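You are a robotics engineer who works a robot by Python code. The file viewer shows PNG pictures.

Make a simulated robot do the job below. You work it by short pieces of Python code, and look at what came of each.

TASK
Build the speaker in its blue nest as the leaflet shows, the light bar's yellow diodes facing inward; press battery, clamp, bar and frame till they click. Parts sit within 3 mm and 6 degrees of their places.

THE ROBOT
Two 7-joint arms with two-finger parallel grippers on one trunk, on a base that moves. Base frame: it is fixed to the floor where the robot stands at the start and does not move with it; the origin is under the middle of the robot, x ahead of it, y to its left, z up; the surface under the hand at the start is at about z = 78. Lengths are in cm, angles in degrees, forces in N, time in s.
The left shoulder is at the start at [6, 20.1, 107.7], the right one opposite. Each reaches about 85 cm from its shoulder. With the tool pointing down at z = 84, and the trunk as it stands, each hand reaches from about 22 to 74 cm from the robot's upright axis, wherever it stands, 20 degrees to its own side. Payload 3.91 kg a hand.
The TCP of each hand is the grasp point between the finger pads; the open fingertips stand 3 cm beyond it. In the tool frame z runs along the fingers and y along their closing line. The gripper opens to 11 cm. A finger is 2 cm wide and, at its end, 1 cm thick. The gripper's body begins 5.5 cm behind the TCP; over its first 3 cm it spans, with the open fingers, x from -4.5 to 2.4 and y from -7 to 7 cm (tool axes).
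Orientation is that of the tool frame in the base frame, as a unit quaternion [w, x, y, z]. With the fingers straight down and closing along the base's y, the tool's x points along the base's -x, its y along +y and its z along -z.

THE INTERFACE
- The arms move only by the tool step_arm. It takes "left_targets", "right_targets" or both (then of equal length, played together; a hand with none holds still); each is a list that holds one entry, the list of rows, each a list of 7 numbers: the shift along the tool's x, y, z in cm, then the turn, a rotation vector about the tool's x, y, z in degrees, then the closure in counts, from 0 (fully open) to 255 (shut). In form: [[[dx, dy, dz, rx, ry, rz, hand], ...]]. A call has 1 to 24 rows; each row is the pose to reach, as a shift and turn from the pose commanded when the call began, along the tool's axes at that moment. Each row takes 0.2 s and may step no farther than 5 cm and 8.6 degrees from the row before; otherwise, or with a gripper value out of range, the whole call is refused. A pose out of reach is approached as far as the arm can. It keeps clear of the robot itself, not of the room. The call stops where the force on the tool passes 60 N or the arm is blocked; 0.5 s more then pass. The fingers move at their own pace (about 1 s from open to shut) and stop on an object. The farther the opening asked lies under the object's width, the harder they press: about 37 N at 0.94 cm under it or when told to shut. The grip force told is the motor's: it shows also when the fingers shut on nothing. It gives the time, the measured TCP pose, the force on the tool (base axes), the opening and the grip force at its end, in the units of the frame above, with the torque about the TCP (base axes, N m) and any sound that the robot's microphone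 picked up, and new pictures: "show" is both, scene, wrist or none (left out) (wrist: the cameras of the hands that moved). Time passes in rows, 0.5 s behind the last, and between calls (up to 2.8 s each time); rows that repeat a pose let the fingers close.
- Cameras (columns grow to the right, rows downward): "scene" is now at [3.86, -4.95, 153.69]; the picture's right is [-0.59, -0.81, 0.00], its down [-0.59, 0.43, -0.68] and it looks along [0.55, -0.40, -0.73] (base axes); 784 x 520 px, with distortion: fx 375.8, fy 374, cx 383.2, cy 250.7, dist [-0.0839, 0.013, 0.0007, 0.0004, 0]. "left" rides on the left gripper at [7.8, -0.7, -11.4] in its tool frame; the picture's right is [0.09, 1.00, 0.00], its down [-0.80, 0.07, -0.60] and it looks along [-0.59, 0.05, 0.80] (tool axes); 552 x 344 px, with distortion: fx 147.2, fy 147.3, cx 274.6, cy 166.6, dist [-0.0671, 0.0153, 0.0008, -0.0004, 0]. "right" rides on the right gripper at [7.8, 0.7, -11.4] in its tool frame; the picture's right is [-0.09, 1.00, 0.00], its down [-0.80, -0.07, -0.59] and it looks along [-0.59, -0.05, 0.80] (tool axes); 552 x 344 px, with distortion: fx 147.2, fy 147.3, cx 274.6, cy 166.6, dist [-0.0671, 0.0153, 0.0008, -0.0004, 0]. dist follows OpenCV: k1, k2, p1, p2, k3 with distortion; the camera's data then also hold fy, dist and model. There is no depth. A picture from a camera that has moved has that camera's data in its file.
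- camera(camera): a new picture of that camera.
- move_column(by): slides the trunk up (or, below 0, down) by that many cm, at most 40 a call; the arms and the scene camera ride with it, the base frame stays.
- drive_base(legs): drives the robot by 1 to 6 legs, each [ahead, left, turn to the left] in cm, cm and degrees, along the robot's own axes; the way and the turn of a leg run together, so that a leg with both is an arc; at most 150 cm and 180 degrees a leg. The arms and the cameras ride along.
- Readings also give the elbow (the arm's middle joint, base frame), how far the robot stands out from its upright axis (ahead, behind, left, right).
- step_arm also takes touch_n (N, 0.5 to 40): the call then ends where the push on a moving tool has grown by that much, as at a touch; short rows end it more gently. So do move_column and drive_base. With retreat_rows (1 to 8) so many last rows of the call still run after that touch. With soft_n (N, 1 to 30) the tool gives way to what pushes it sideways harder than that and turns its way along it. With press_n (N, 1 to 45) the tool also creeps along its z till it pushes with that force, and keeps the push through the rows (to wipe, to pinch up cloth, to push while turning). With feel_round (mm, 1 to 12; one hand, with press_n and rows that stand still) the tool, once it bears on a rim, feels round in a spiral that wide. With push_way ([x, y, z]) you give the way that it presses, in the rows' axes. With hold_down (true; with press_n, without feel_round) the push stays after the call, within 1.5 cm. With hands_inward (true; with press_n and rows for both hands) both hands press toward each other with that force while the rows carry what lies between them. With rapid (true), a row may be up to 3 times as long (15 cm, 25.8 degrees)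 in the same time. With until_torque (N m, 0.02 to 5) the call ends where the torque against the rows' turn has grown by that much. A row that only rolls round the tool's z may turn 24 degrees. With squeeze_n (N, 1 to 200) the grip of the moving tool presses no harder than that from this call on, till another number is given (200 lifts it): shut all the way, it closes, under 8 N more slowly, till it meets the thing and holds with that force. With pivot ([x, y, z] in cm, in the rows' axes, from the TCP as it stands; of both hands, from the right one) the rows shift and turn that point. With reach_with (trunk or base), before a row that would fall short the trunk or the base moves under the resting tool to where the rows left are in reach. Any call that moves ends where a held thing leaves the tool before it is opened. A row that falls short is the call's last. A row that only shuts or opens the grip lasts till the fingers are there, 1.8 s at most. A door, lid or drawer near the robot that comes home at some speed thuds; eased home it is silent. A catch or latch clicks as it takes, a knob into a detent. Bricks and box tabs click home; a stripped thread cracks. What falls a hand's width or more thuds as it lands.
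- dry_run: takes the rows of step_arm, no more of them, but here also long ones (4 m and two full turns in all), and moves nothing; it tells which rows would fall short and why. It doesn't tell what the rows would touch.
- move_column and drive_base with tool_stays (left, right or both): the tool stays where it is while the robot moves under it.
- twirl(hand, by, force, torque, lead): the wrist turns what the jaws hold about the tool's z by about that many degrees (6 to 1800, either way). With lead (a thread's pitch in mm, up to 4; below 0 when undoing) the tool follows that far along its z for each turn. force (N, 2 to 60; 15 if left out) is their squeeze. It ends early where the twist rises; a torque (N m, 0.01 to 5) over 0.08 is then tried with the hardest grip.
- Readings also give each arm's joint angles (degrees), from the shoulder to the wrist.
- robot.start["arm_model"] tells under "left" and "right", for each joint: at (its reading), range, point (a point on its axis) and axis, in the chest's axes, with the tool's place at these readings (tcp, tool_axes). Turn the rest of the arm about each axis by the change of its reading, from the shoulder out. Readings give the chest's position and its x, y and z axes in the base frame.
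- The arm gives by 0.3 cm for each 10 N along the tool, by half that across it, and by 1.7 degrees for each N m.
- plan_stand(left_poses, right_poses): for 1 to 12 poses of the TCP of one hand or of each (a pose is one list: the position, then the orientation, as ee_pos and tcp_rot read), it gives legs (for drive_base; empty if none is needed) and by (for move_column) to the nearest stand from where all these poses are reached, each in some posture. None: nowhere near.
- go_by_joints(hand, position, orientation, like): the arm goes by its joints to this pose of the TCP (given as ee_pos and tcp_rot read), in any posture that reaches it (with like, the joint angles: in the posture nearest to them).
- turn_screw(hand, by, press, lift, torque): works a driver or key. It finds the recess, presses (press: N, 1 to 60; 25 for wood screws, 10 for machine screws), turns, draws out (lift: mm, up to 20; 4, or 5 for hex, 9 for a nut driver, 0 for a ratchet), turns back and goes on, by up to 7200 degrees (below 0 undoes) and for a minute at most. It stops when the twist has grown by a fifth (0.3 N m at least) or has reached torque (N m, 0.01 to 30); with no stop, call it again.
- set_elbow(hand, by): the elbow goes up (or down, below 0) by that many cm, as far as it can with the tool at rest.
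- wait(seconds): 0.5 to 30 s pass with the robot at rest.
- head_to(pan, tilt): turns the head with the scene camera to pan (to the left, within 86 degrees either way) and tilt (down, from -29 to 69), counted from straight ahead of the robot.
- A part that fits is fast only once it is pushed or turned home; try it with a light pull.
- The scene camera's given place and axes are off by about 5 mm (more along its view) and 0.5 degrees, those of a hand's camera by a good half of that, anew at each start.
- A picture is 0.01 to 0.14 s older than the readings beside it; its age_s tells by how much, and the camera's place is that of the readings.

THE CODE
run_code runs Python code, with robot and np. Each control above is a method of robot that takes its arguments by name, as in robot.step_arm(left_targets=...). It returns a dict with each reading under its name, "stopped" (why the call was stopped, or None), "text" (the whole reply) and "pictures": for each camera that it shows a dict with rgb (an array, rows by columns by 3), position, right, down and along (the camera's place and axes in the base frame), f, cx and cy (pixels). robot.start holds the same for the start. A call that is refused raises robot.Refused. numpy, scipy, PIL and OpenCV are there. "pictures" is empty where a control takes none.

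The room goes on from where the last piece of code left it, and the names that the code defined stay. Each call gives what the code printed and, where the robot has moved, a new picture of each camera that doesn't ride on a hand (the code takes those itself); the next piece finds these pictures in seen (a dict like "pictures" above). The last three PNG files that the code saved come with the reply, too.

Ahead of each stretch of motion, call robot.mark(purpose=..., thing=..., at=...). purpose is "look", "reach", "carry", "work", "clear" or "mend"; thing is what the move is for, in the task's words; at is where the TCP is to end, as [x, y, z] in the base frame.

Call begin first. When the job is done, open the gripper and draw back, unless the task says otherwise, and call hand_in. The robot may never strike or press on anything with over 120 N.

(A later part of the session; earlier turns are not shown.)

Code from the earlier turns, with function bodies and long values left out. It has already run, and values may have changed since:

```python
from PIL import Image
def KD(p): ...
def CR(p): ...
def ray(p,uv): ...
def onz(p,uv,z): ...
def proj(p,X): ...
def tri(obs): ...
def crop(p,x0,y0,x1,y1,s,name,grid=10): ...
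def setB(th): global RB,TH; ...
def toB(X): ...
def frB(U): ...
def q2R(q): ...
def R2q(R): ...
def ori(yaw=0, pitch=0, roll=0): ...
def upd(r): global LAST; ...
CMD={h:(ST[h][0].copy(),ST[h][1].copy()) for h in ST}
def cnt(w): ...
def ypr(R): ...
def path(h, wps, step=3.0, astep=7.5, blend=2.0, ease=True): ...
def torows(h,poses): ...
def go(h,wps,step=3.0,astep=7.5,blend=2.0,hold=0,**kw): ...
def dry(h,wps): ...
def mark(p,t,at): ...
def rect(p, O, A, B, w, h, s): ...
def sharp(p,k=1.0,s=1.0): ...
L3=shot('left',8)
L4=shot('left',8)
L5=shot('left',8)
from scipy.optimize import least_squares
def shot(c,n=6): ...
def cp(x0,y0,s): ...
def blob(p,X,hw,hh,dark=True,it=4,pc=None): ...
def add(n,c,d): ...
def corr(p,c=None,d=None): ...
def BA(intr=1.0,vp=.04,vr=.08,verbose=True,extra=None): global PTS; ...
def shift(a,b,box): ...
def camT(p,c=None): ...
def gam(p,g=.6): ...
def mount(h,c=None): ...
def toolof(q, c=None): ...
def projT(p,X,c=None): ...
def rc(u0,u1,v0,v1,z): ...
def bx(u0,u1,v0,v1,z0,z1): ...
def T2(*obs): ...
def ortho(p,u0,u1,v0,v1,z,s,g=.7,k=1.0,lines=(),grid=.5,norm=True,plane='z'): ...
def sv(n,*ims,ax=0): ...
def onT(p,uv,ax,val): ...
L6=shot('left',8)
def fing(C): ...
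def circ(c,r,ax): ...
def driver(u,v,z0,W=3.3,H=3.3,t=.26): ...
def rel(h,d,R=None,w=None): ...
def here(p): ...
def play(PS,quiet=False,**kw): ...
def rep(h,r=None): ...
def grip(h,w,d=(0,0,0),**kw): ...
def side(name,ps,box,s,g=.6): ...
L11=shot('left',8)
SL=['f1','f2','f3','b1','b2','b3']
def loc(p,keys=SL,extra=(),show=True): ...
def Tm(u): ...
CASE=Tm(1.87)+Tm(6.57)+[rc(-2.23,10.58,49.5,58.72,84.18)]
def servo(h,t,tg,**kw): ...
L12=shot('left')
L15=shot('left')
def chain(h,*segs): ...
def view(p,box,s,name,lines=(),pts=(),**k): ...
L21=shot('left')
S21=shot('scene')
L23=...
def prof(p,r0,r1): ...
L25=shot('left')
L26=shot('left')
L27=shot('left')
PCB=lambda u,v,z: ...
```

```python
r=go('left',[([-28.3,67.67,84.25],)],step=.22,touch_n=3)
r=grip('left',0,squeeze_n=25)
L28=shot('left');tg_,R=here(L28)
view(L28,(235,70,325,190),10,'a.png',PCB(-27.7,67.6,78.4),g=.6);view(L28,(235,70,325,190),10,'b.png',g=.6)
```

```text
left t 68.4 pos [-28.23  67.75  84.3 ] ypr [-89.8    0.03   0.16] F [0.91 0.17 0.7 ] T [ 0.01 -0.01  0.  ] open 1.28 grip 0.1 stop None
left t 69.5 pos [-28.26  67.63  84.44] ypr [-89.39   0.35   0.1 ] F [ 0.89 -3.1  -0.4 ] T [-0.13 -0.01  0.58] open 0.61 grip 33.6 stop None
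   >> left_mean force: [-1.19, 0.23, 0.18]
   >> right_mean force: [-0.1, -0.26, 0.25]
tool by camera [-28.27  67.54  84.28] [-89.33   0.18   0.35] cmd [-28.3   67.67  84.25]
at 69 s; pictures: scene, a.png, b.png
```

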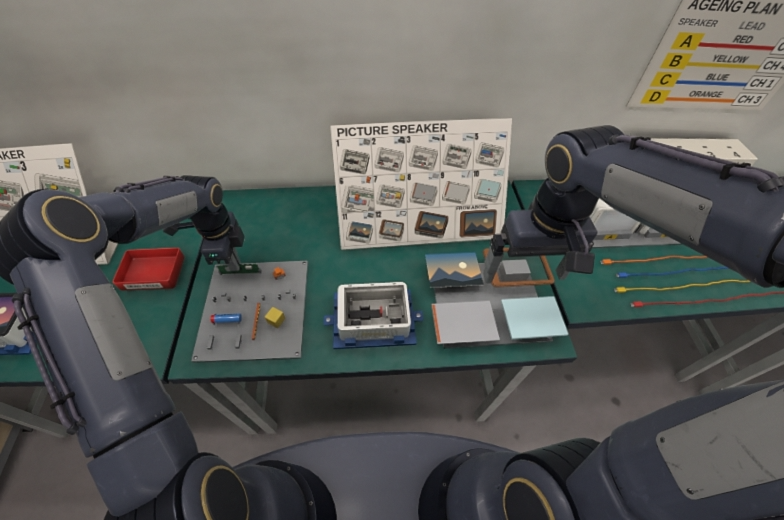

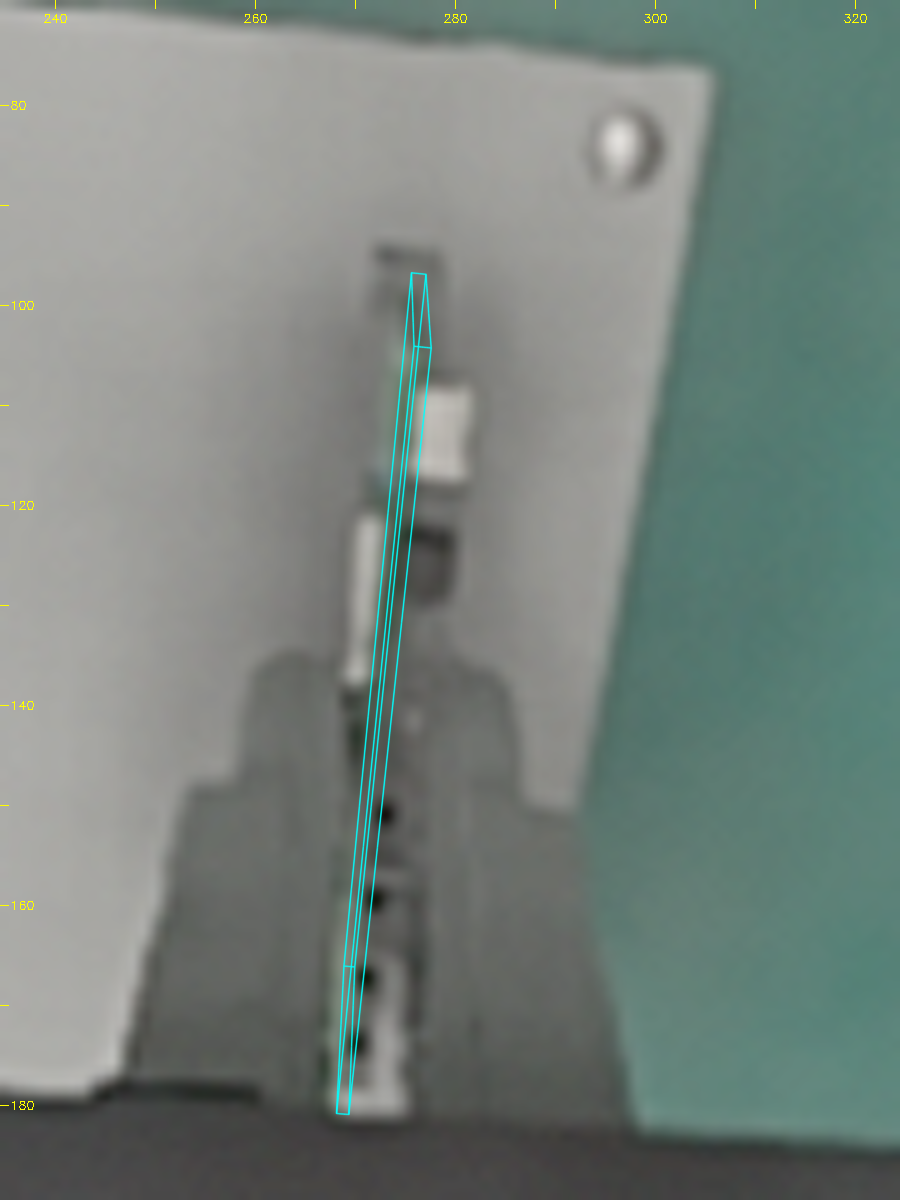

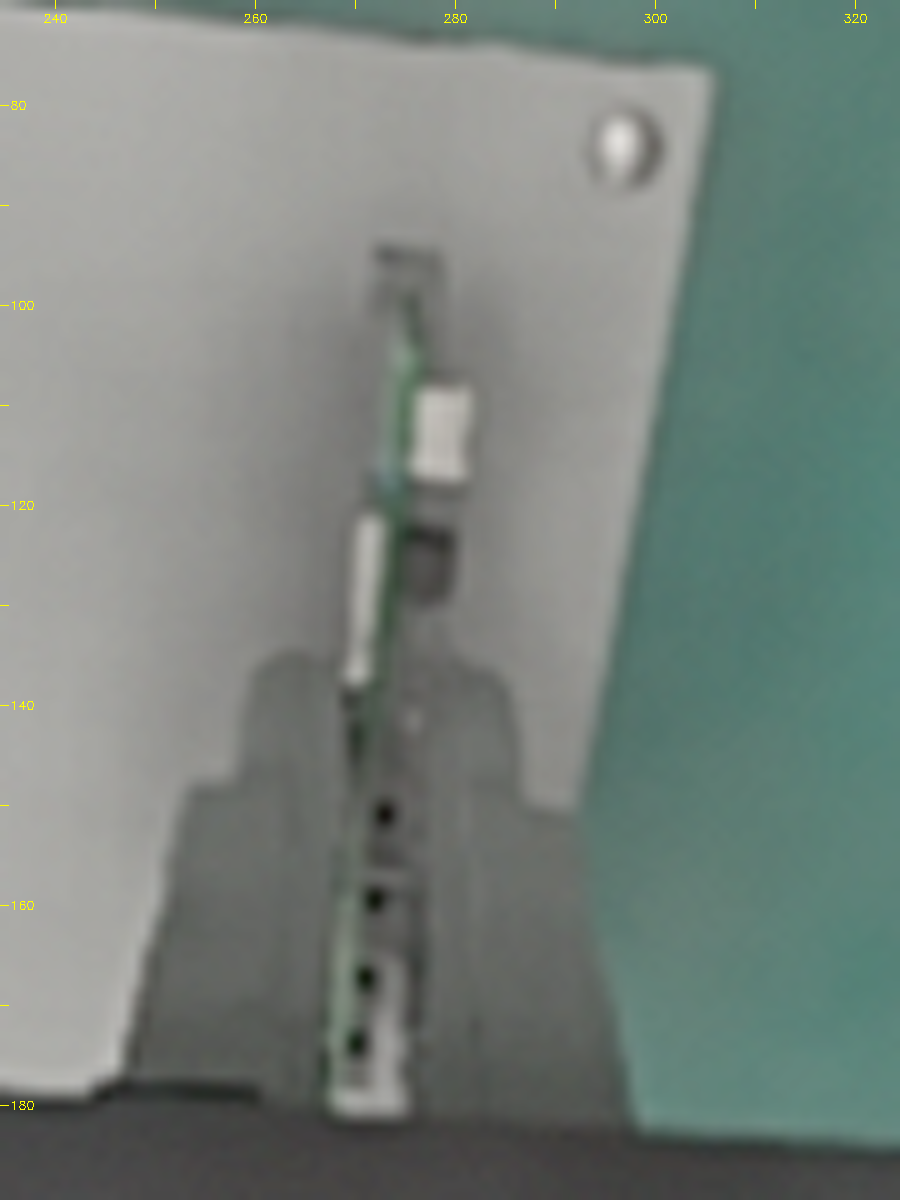

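```python
c21=cp(190,20,7);c27=cp(235,70,10)
for n,a,b in [('screw',(1350,131),(618,150)),('usb back-left',(1302,274),(472,377)),('usb back-right',(1277,354),(464,464)),('knob br',(1247,457),(455,584)),('shield top fl',(1184,388),(366,498)),('shield top fr',(1136,532),(354,662)),('shield top br',(1153,535),(376,663)),
  ('board top l',(1289,225),(413,343)),('board top r',(1033,918),(347,1092)),('btn1 right',(1141,692),(407,838)),('conn top fr',(1018,838),(310,995))]:
    print(n,T2((L21,c21(*a)),(L27,c27(*b))))
print(onT(L28,[c27(356,684),c27(385,803),c27(385,826),c27(383,865),c27(430,605),c27(405,345)],2,2.9))
```

```text
screw (array([-33.99,  69.72,  78.54]), np.float64(0.2))
usb back-left (array([-32.14,  68.19,  81.38]), np.float64(0.2))
usb back-right (array([-31.28,  68.2 ,  81.47]), np.float64(0.1))
knob br (array([-30.08,  68.22,  81.68]), np.float64(0.3))
shield top fl (array([-30.76,  67.23,  81.29]), np.float64(0.0))
shield top fr (array([-28.96,  67.22,  81.4 ]), np.float64(0.3))
shield top br (array([-28.95,  67.47,  81.4 ]), np.float64(0.2))
board top l (array([-32.54,  67.54,  81.85]), np.float64(0.4))
board top r (array([-23.  ,  67.56,  81.9 ]), np.float64(0.2))
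btn1 right (array([-26.85,  68.01,  81.66]), np.float64(0.1))
conn top fr (array([-24.26,  66.99,  81.51]), np.float64(0.0))
[[ 0.65 -0.25  2.9 ]
 [-0.79  0.19  2.9 ]
 [-1.09  0.21  2.9 ]
 [-1.62  0.23  2.9 ]
 [ 1.61  0.46  2.9 ]
 [ 4.18 -0.04  2.9 ]]
at 69 s; pictures: none, as the robot has not moved
```

```python
mark('mend','circuit board',[-28.8,67.47,84.0])
r=grip('left',1.5,quiet=True)
r=go('left',[([-28.8,67.47,84.25],),([-28.8,67.47,84.0],)],step=.2,blend=.1,touch_n=3)
r=grip('left',0,squeeze_n=25)
L28=shot('left');tg_,R=here(L28)
view(L28,(235,70,325,190),10,'b.png',g=.6)
```

```text
left t 71.4 pos [-28.64  67.42  84.02] ypr [-89.8    0.32  -0.06] F [-0.54 -0.01  0.4 ] T [ 0.01 -0.03 -0.01] open 1.51 grip 0.1 stop None
left t 72.9 pos [-28.74  67.4   84.14] ypr [-89.96  -0.06   0.1 ] F [-0.95 -3.13  2.3 ] T [-0.15 -0.    0.13] open 0.3 grip 23.5 stop None
   >> left_mean force: [-1.37, 0.95, 0.79]
   >> right_mean force: [0.03, 0.14, 0.06]
tool by camera [-28.81  67.32  83.93] [-89.84  -0.26   0.13] cmd [-28.8   67.47  84.  ]
at 73 s; pictures: scene, b.png
```

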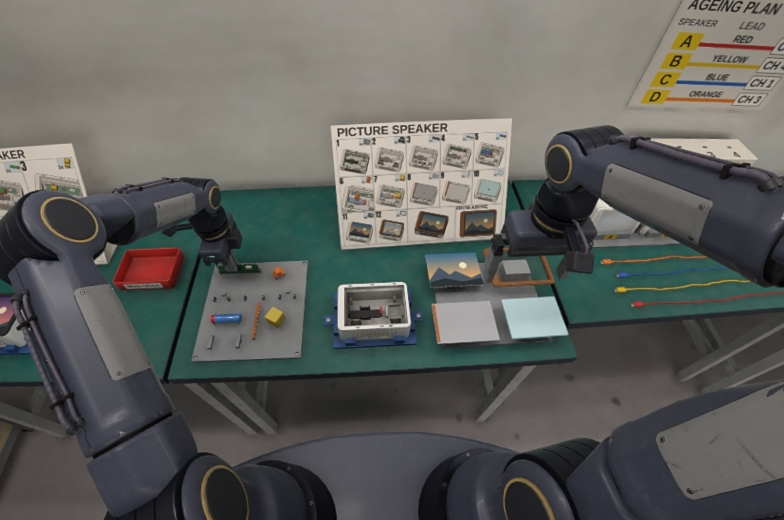

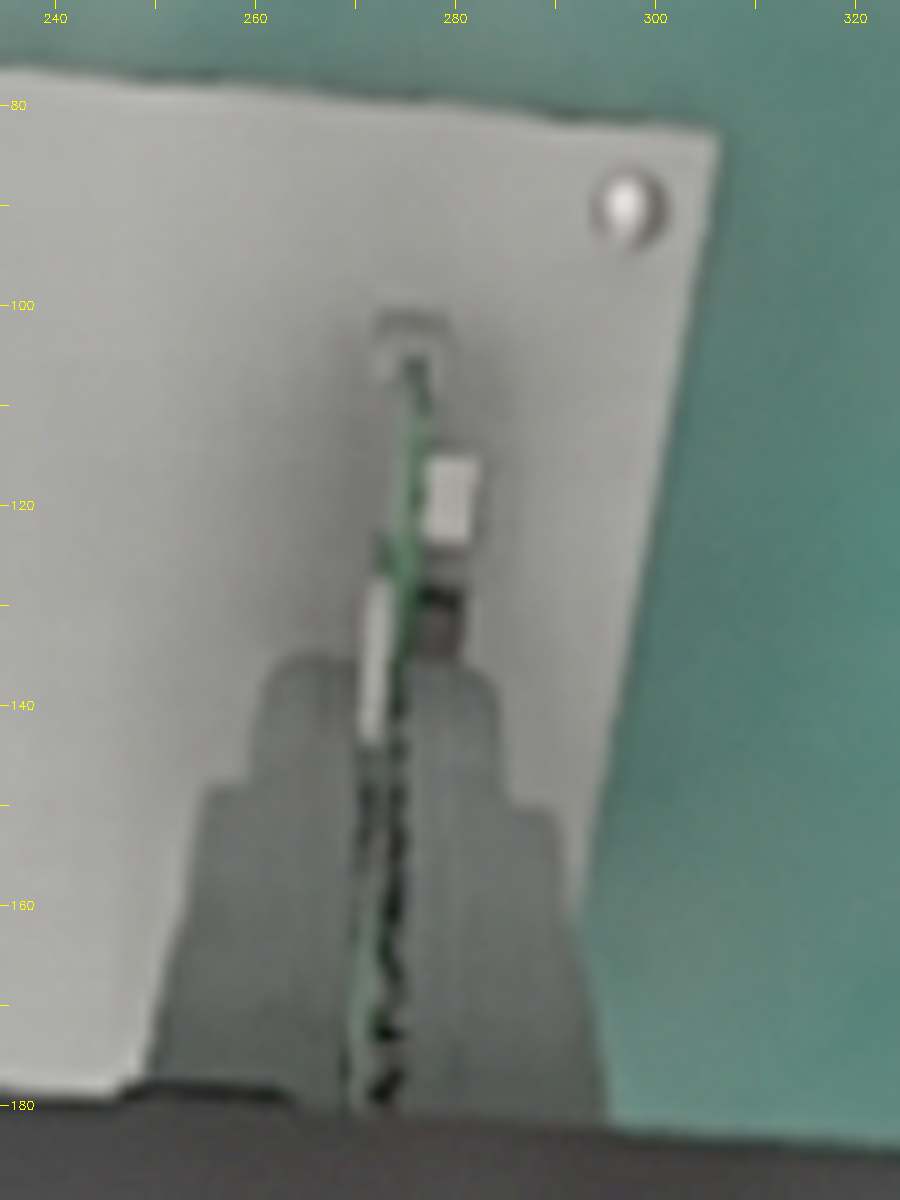

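```python
mark('carry','circuit board',[2.75,57.3,86.0])
ps=chain('left',([('r',[0,-.08,.5]),('r',[0,-.08,1.9])],dict(step=.65,ease=False,blend=.1)),([([-28.5,67.2,90.3],),([-12,60.5,91.5],),([2.75,57.0,91.5],),([2.75,57.0,89.0],)],dict(step=3,blend=2.3)),([([2.75,57.25,87.5],)],dict(step=.45)))
r=play({'left':ps})
L29=shot('left',8);t,R=loc(L29,['f1','f2','f3','b1'])
POST=[rc(-1.28,-.76,57.03,57.28,81.2),rc(-1.28,-.76,57.56,57.81,81.2),rc(8.34,8.86,57.06,57.31,81.2),rc(8.34,8.86,57.59,57.84,81.2)]
view(L29,(180,60,320,190),8,'a.png',CASE+POST,pts=list(PTS.values()),g=.6)
view(L29,(250,90,300,185),13,'b.png',bx(-5.85,3.75,.04,.2,2.1,5.5),tool=True,g=.6)
side('c.png',[L28,L29],(250,90,300,185),13)
```

```text
left t 78.2 pos [ 2.84 57.18 87.63] ypr [-90.06   0.13  -0.19] F [ 0.08 -0.18  0.1 ] T [-0.    0.01  0.01] open 0.29 grip 22.4 stop None
loc ['f1', 'f2', 'f3', 'b1'] res 0.17 d [ 0.04  0.02  0.04  0.    0.02 -0.03]
tool by camera [ 2.82 57.27 87.57] [-90.03  -0.08  -0.  ] cmd [ 2.75 57.25 87.5 ]
at 78 s; pictures: scene, a.png, b.png, c.png
```

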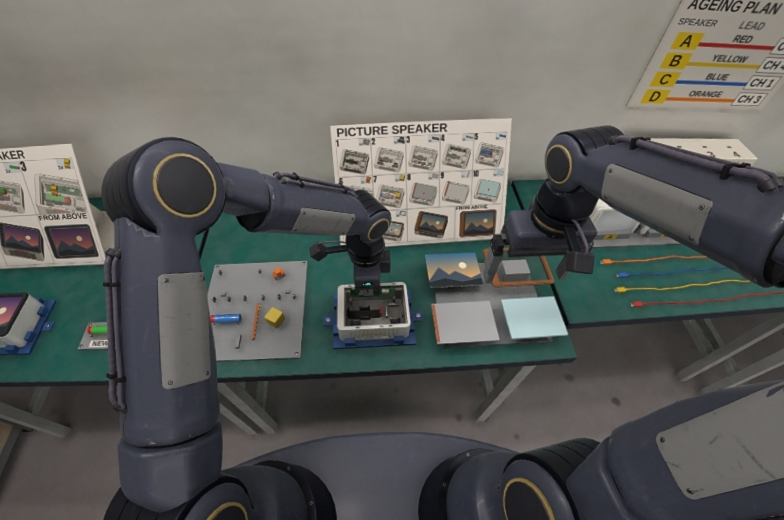

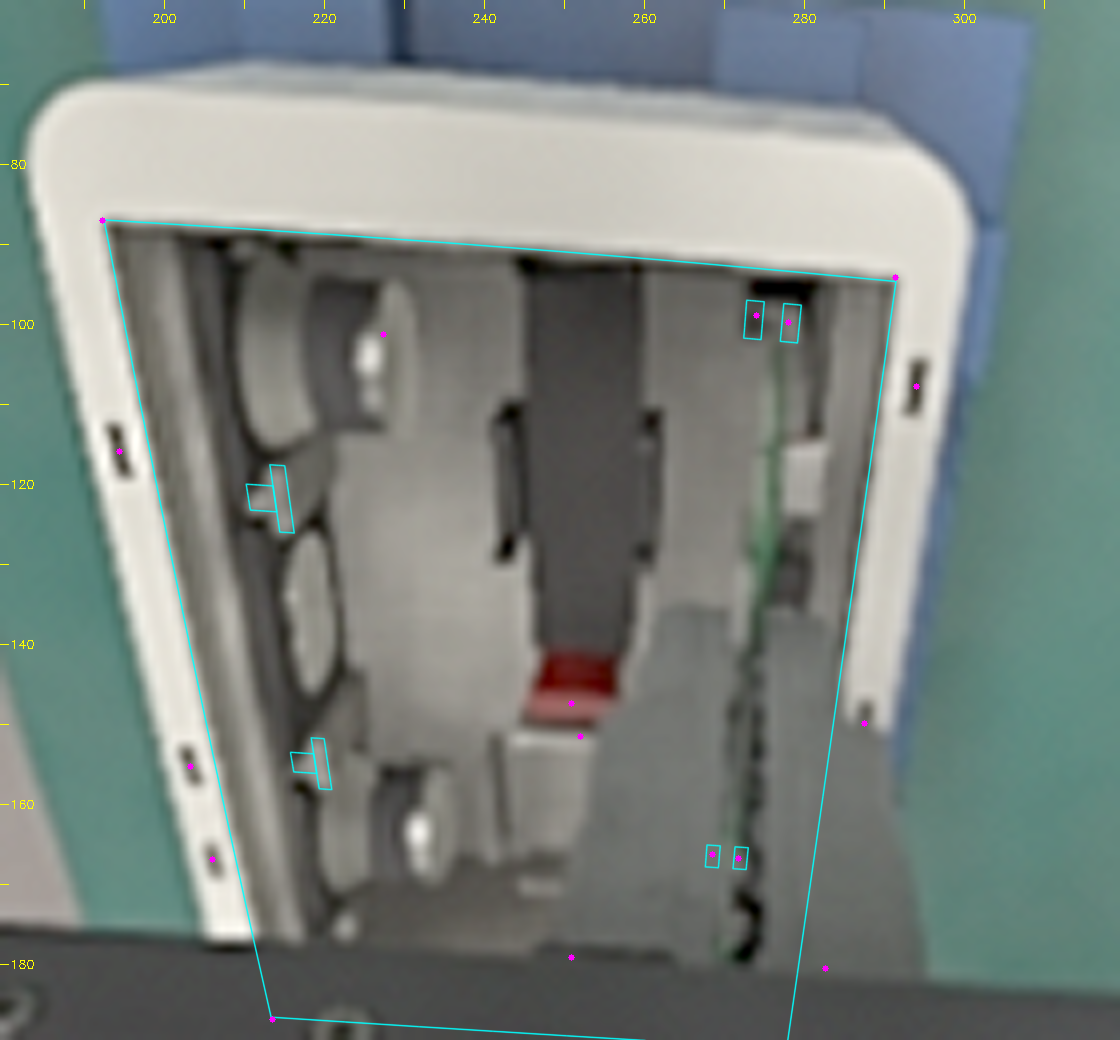

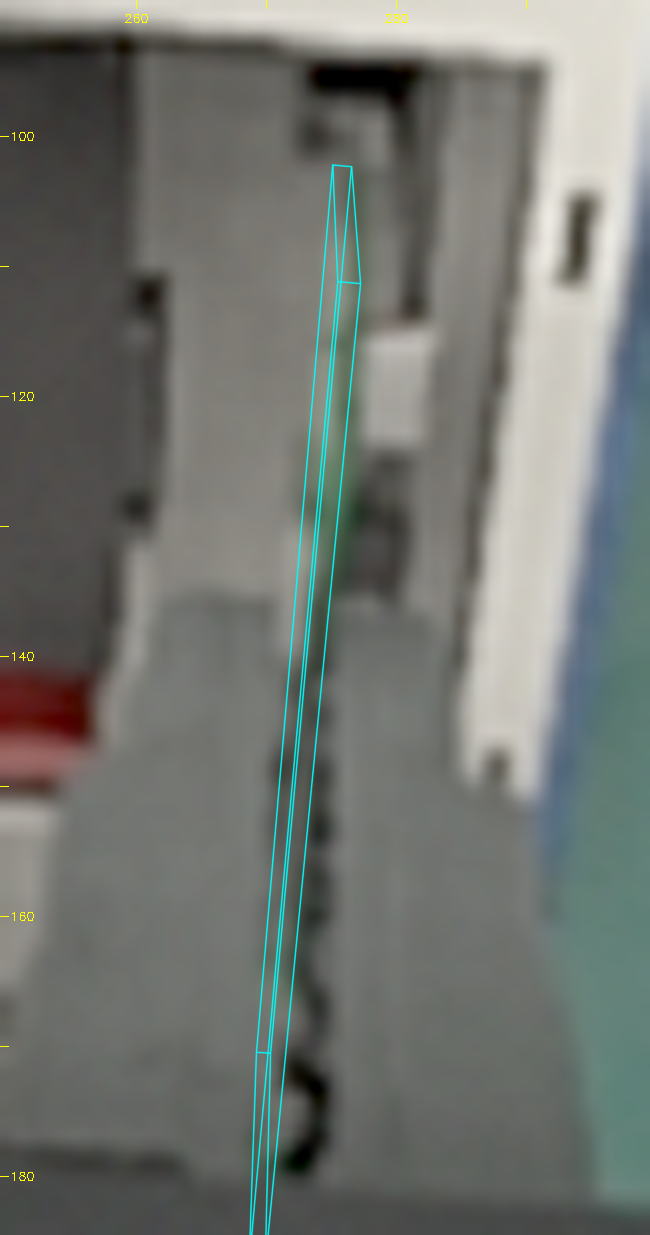

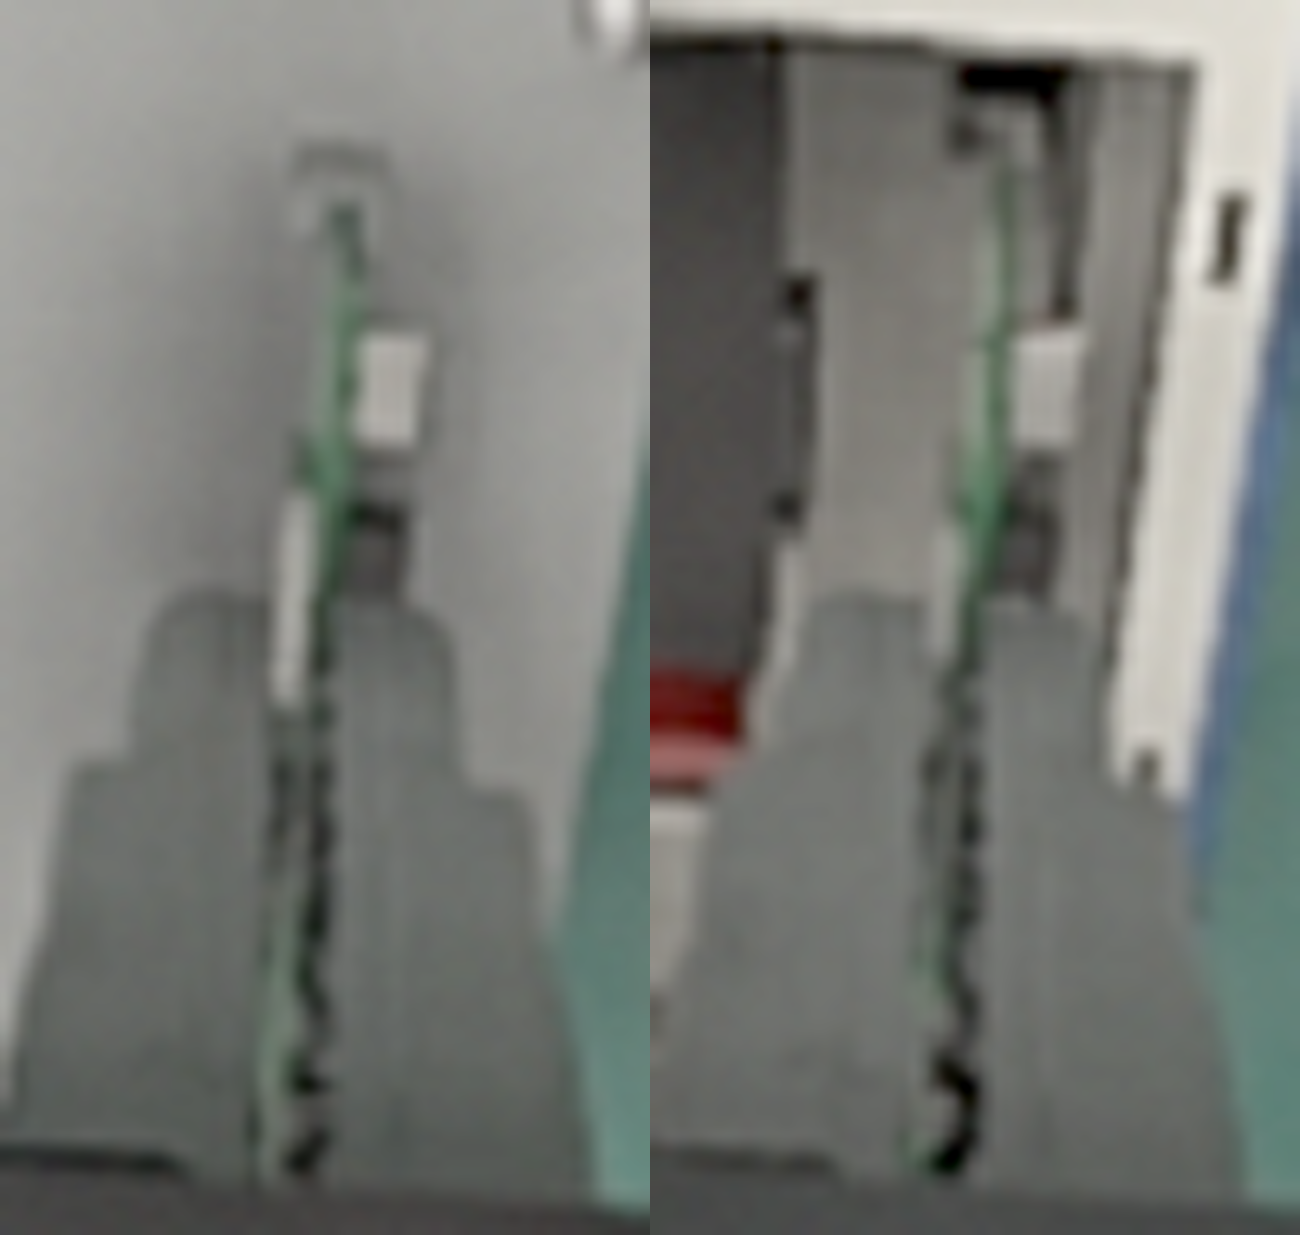

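```python
def gline(p,rows):
    a=p['rgb'].astype(float);g=a[...,1]-(a[...,0]+a[...,2])/2;out=[]
    for r0,r1 in rows:
        c0=int(round(277-(r0-105)*.095));cols=np.arange(c0-4,c0+5);w=g[r0:r1,c0-4:c0+5].mean(0);w=np.clip(w-w.max()*.3,0,None);out.append([(w*cols).sum()/w.sum(),(r0+r1-1)/2])
    return np.array(out)
rows=[(103,105),(105,108),(108,111),(112,117),(117,122),(122,128),(128,135),(135,142),(155,162),(162,168),(168,174),(174,179)]
for p in (L28,L29):
    g=gline(p,rows);print(np.c_[g[:3],onT(p,g[:3],0,3.75)]);print(np.c_[g[3:],onT(p,g[3:],2,2.1)])
print(shift(L28,L29,(276,113,285,126)))
S29=shot('scene',8);R29=shot('right',8)
view(S29,(338,278,410,320),18,'a.png',POST+bx(-.93,8.67,57.35,57.5,82.07,85.47));view(R29,(345,115,400,160),18,'b.png',POST+bx(-.93,8.67,57.35,57.5,82.07,85.47))
```

```text
[[276.9  103.5    3.75   0.23   4.99]
 [276.16 106.     3.75   0.13   3.93]
 [276.14 109.     3.75   0.11   2.83]]
[[276.09 114.     3.5    0.12   2.1 ]
 [275.6  119.     3.03   0.12   2.1 ]
 [274.93 124.5    2.49   0.1    2.1 ]
 [274.8  131.     1.82   0.15   2.1 ]
 [274.27 138.     1.07   0.16   2.1 ]
 [271.49 158.    -1.38   0.07   2.1 ]
 [270.93 164.5   -2.27   0.07   2.1 ]
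 [270.47 170.5   -3.15   0.08   2.1 ]
 [269.49 176.    -4.01   0.02   2.1 ]]
[[276.8  103.5    3.75   0.22   4.98]
 [276.65 106.     3.75   0.18   3.94]
 [276.48 109.     3.75   0.14   2.84]]
[[276.18 114.     3.5    0.13   2.1 ]
 [275.82 119.     3.03   0.14   2.1 ]
 [275.18 124.5    2.49   0.13   2.1 ]
 [274.73 131.     1.82   0.14   2.1 ]
 [274.06 138.     1.06   0.14   2.1 ]
 [271.53 158.    -1.38   0.07   2.1 ]
 [270.74 164.5   -2.28   0.05   2.1 ]
 [269.54 170.5   -3.16  -0.03   2.1 ]
 [269.58 176.    -4.01   0.03   2.1 ]]
[ 0.35 -0.35]
at 78 s; pictures: a.png, b.png
```

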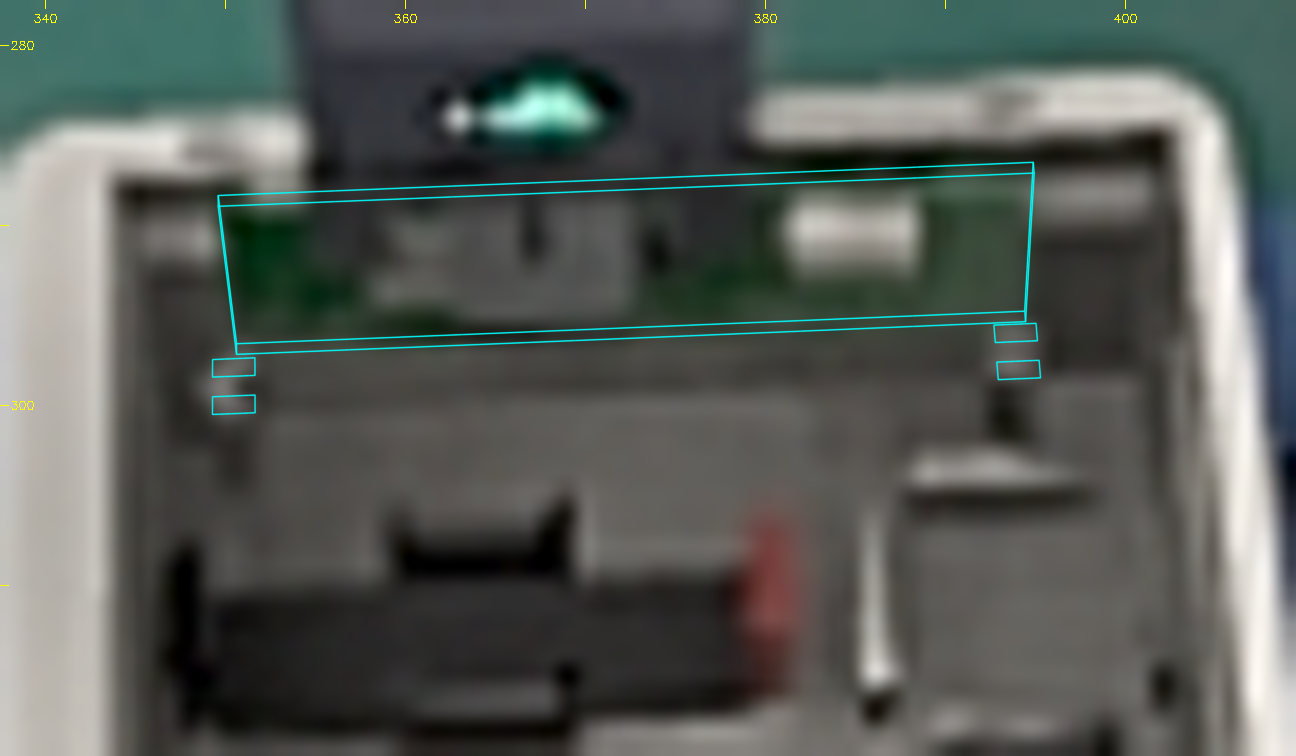

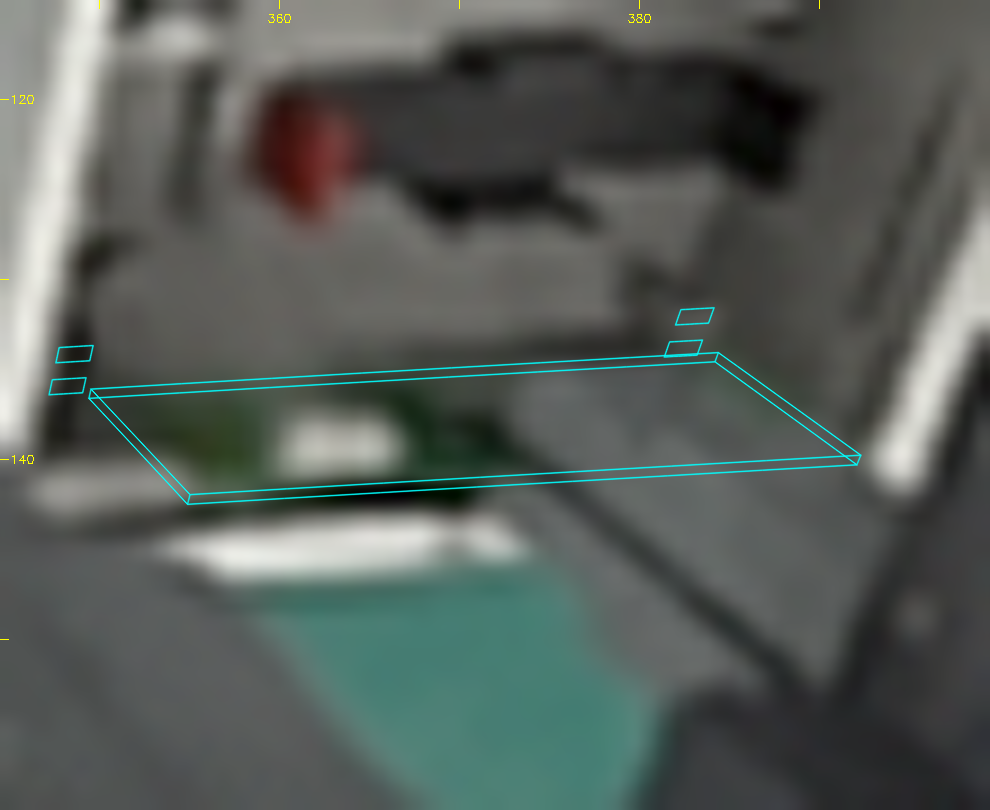

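```python
r=go('left',[([2.71,57.24,86.95],ori(-89.1)),([2.71,57.24,86.05],)],step=.12,blend=.1,touch_n=2)
L30=shot('left');t,R=loc(L30,['f1','f2','b1'])
view(L30,(250,90,300,185),13,'a.png',POST,g=.6)
```

```text
left t 81.3 pos [ 2.82 57.25 86.17] ypr [-88.97  -0.     0.  ] F [-0.53 -0.55  0.4 ] T [0.04 0.02 0.  ] open 0.29 grip 22.7 stop None
loc ['f1', 'f2', 'b1'] res 0.14 d [-0.05 -0.03  0.06 -0.01  0.03 -0.13]
tool by camera [ 2.78 57.26 86.07] [-88.91  -0.17   0.11] cmd [ 2.71 57.24 86.05]
at 81 s; pictures: scene, a.png
```

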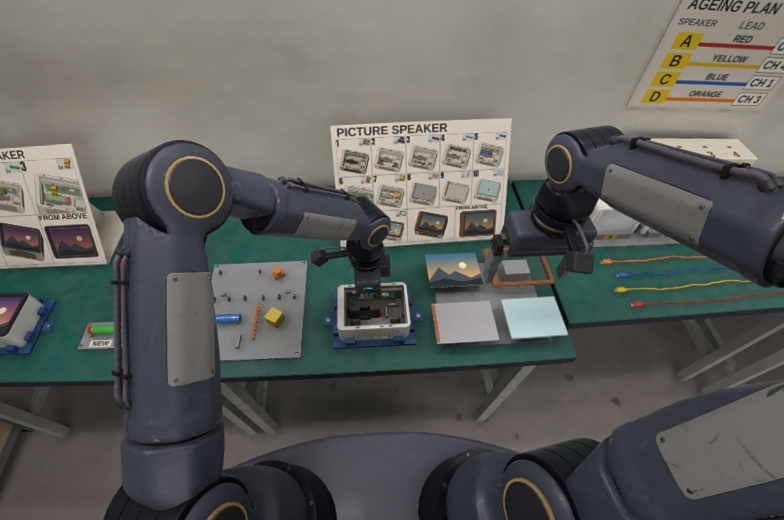

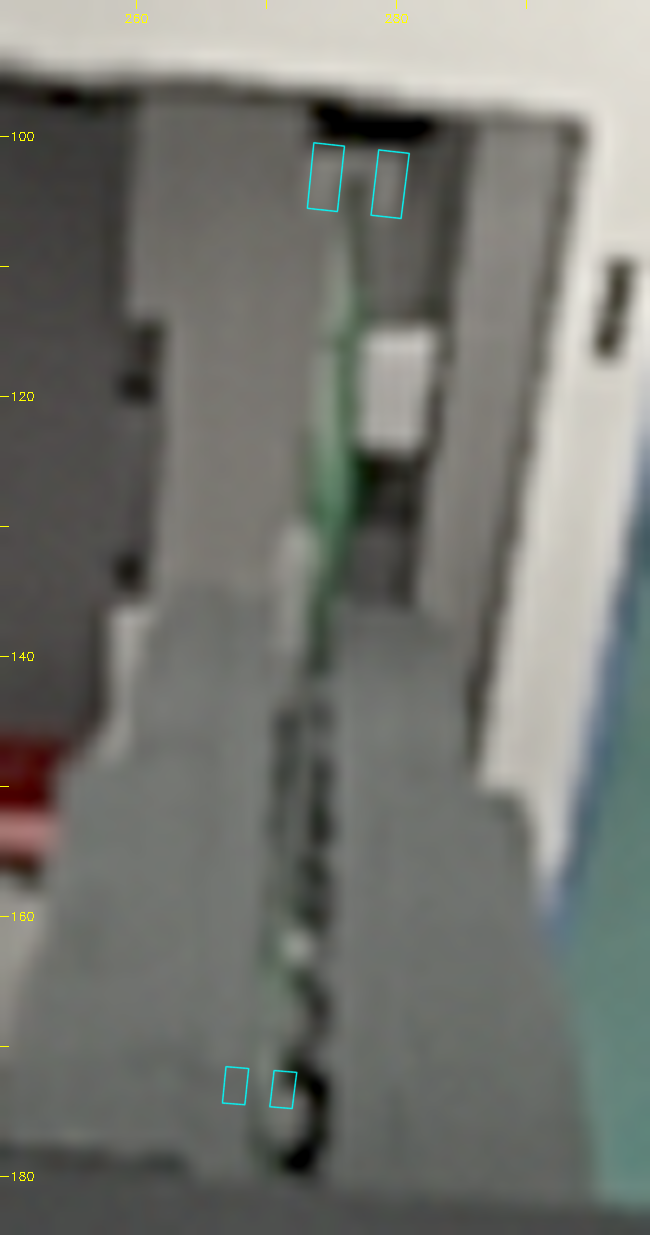

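```python
mark('clear','circuit board',[2.7,57.2,86.05])
r=play({'left':[(CMD['left'][0],CMD['left'][1],cnt(.8))]})
L31=shot('left');t,R=loc(L31,['f1','f2','b1']);S31=shot('scene')
PB=bx(-1.01,8.59,57.36,57.52,79.05,82.45)
view(L31,(250,90,300,185),9,'a.png',PB,g=.6);A=np.array(Image.open('a.png'));view(S31,(338,278,410,320),14,'a.png',PB,g=.6);sv('a.png',A,np.array(Image.open('a.png')),ax=1)
sv('b.png',*[np.concatenate([ortho(p,-2.5,7.3,52,57,80.6,80,g=.45) for p in pp],1) for pp in ((L3,L4),(L12,L23),(L29,S21))])
sv('c.png',*[ortho(p,-34,-23,52,58,79.35,70) for p in (L5,L21,L15)])
```

```text
left t 82.4 pos [ 2.78 57.27 86.17] ypr [-88.97  -0.1   -0.06] F [-0.8   0.85  2.3 ] T [0.05 0.02 0.  ] open 1.04 grip 0.5 stop None
   >> left_mean force: [-0.6, 0.35, 1.8]
   >> right_mean force: [-0.14, -0.07, -0.1]
loc ['f1', 'f2', 'b1'] res 0.1 d [-0.16 -0.02  0.08  0.02 -0.01  0.  ]
tool by camera [ 2.77 57.17 86.05] [-89.09  -0.23  -0.04] cmd [ 2.71 57.24 86.05]
at 82 s; pictures: scene, a.png, b.png, c.png
```

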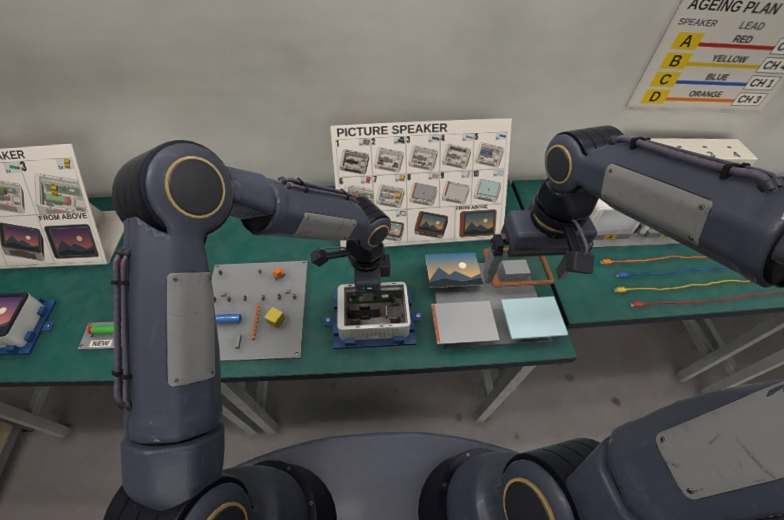

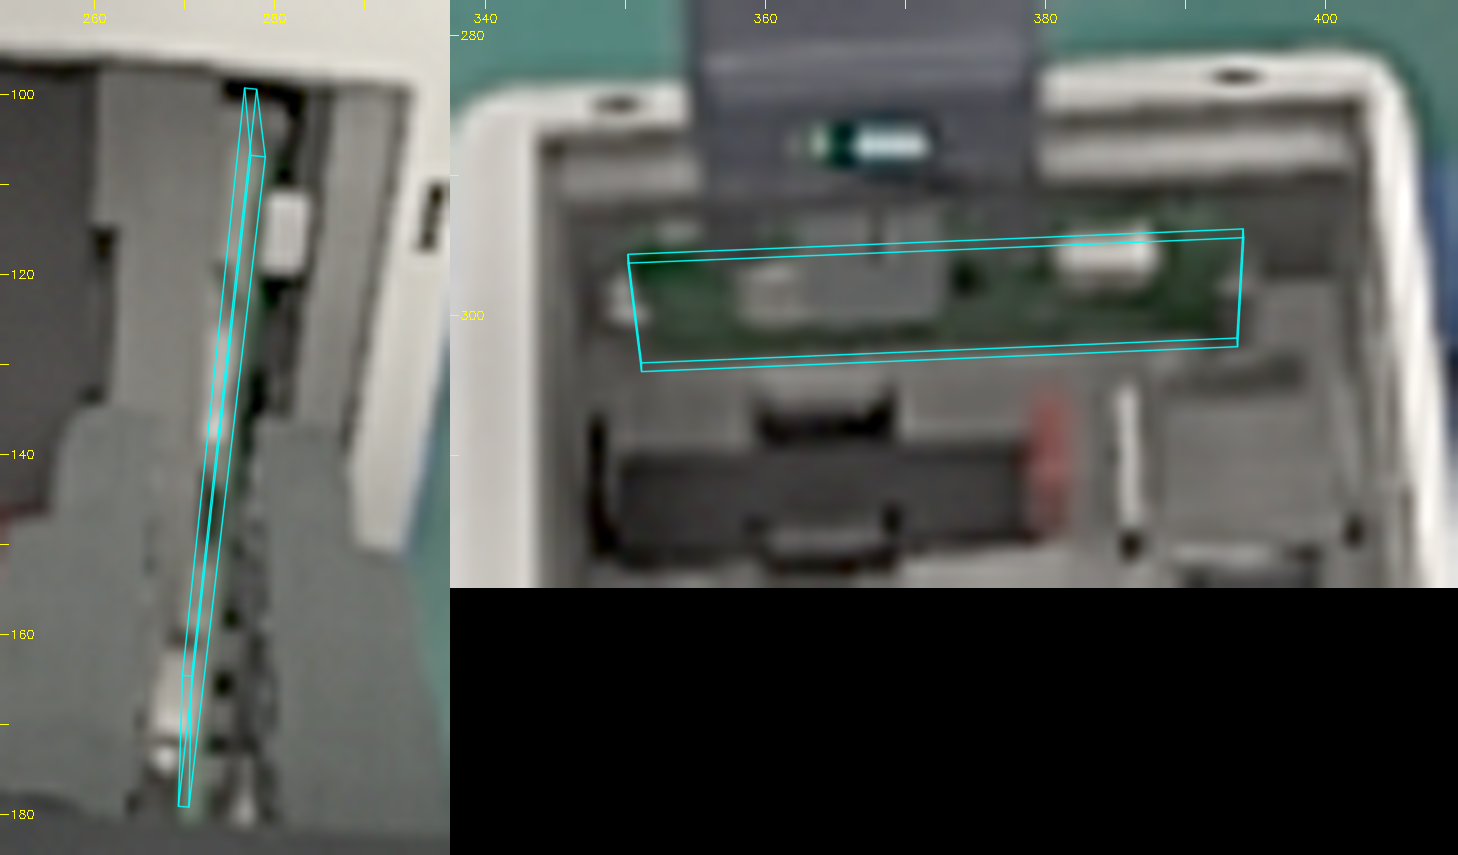

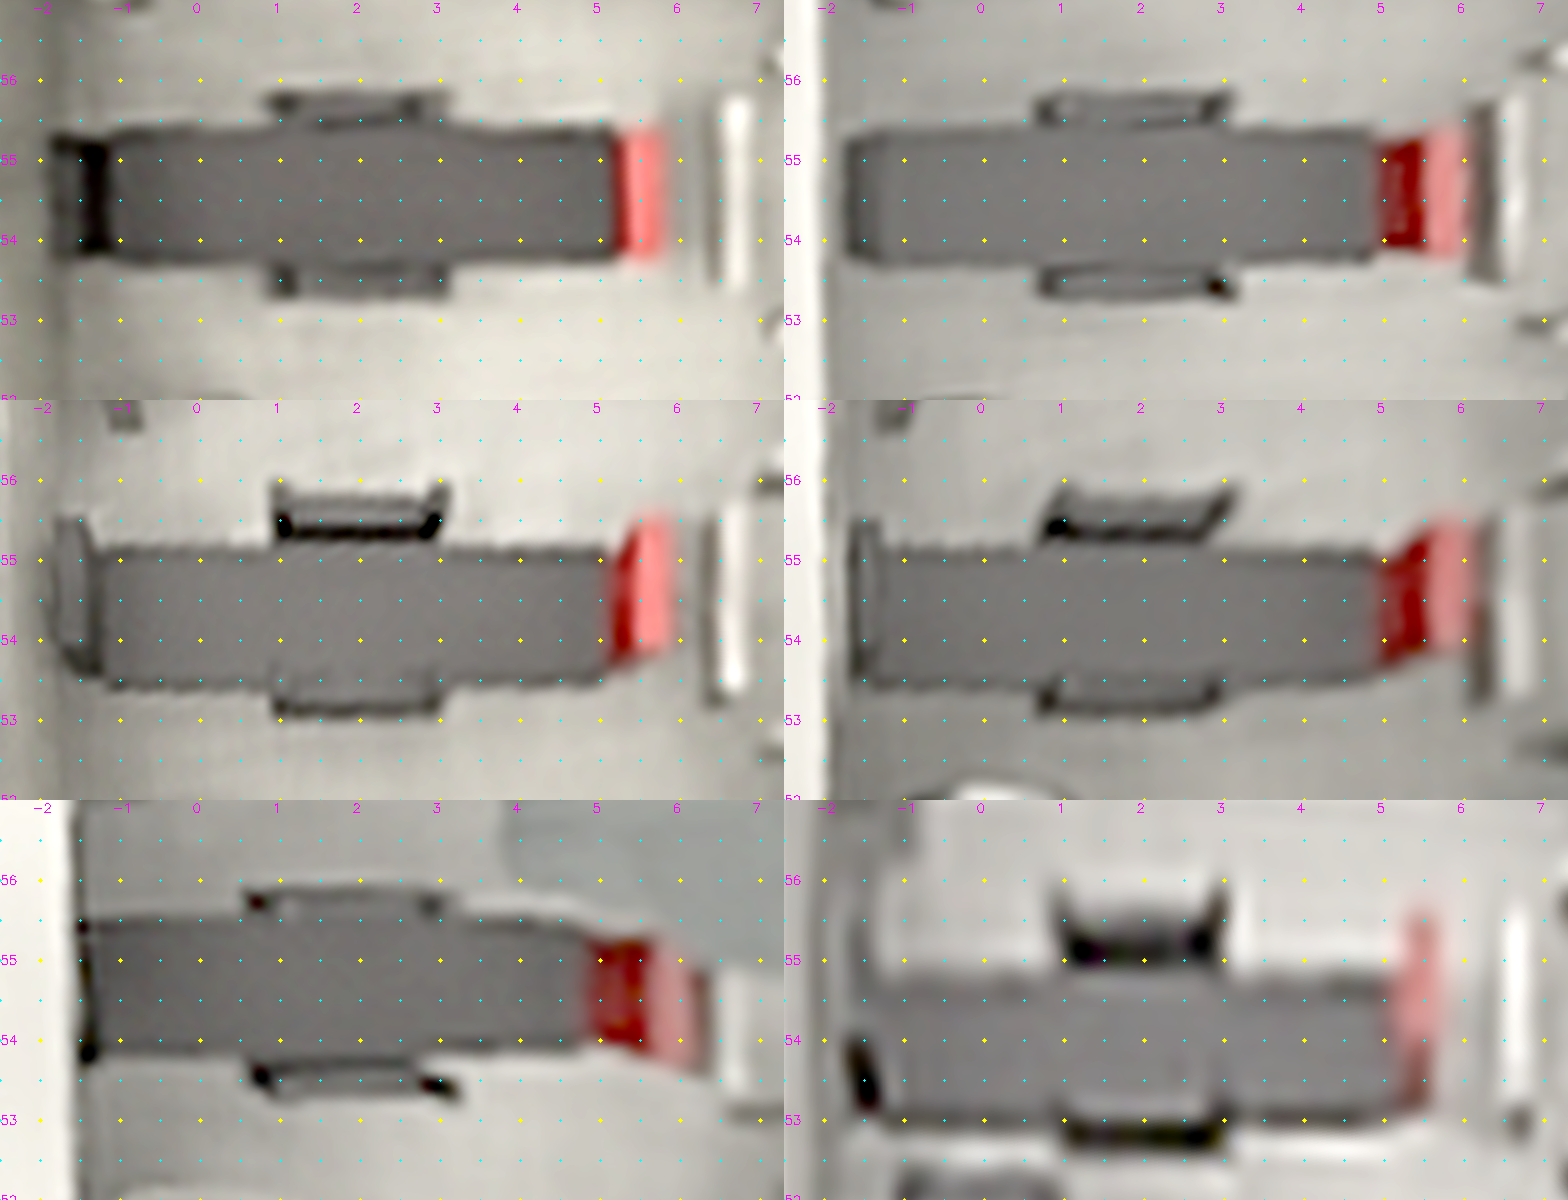

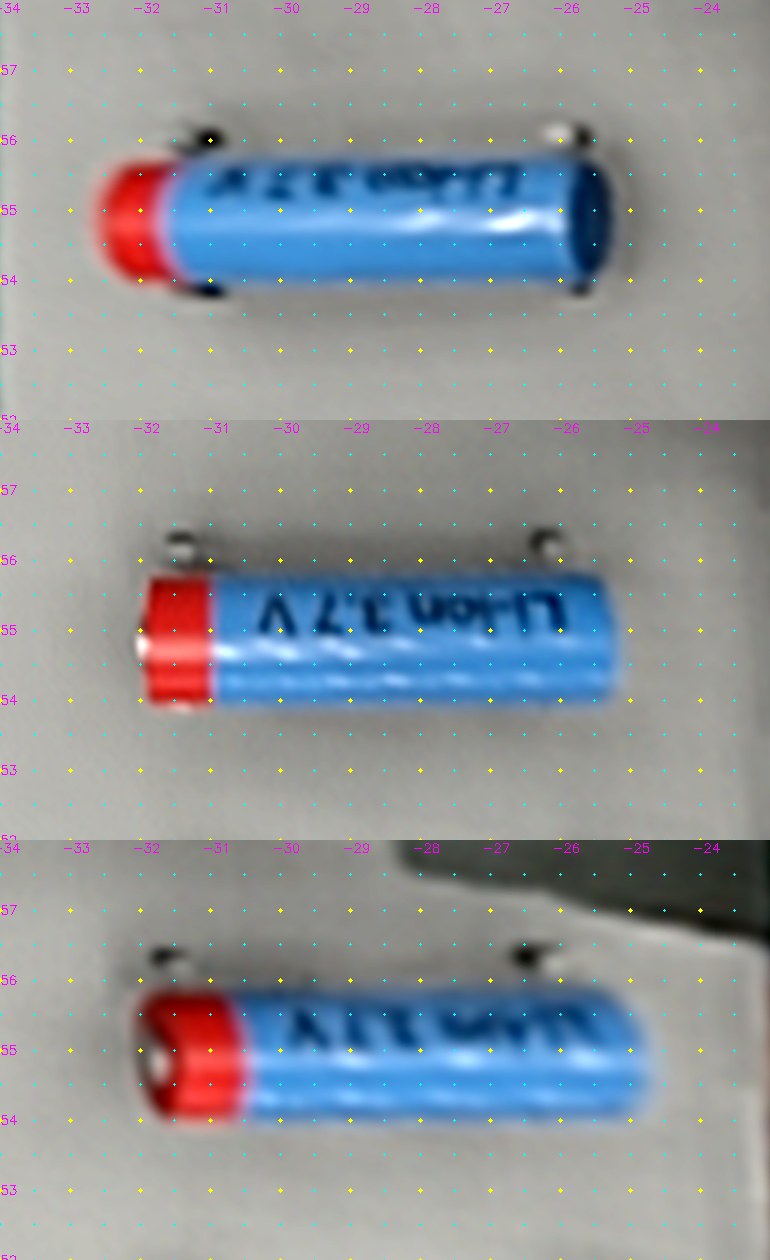

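```python
mark('reach','battery',[-31,54.87,82.1])
r=go('left',[rel('left',[0,-.25,1.6]),([2.0,54.8,89.5],ori(-90),3.2)],step=1.6,blend=.7)
L32=shot('left');t,R=loc(L32,['f1','f2','f3','b1','b2','b3']);S32=shot('scene',8)
def locS(p,keys=SL):
    p['d']=np.zeros(6);q=corr(p);X=np.array([PTS[k] for k in keys]);U=np.array([blob(p,x,.7,.3,pc=q) for x in X])
    f=lambda d:np.r_[((proj(corr(p,d=d),frB(X))-U)/.15).ravel(),d/np.array([.15]*3+[.1]*3)]
    s=least_squares(f,p['d'],loss='soft_l1');p['d']=s.x;print('locS',s.x,np.abs(s.fun[:-6]*.15).max())
locS(S32)
view(L32,(220,70,340,190),9,'a.png',PB,g=.6);view(S32,(338,278,410,330),16,'b.png',PB,g=.6)
sv('c.png',*[ortho(p,-2,10,78.5,83.5,57.36,100,plane='v',g=.6) for p in (S32,)])
```

```text
left t 83.6 pos [ 2.23 54.93 89.45] ypr [-89.9   -0.16   0.03] F [0.17 0.62 0.  ] T [ 0.02  0.01 -0.01] open 3.18 grip 0.0 stop None
loc ['f1', 'f2', 'b1'] res 0.14 d [-0.05  0.03 -0.   -0.01  0.01 -0.1 ]
tool by camera [ 2.06 54.71 89.49] [-89.72  -0.25   0.04] cmd [ 2.  54.8 89.5]
locS [ 0.01 -0.01 -0.52  0.03 -0.03 -0.02] 2.8445169172269407
at 84 s; pictures: scene, a.png, b.png, c.png
```

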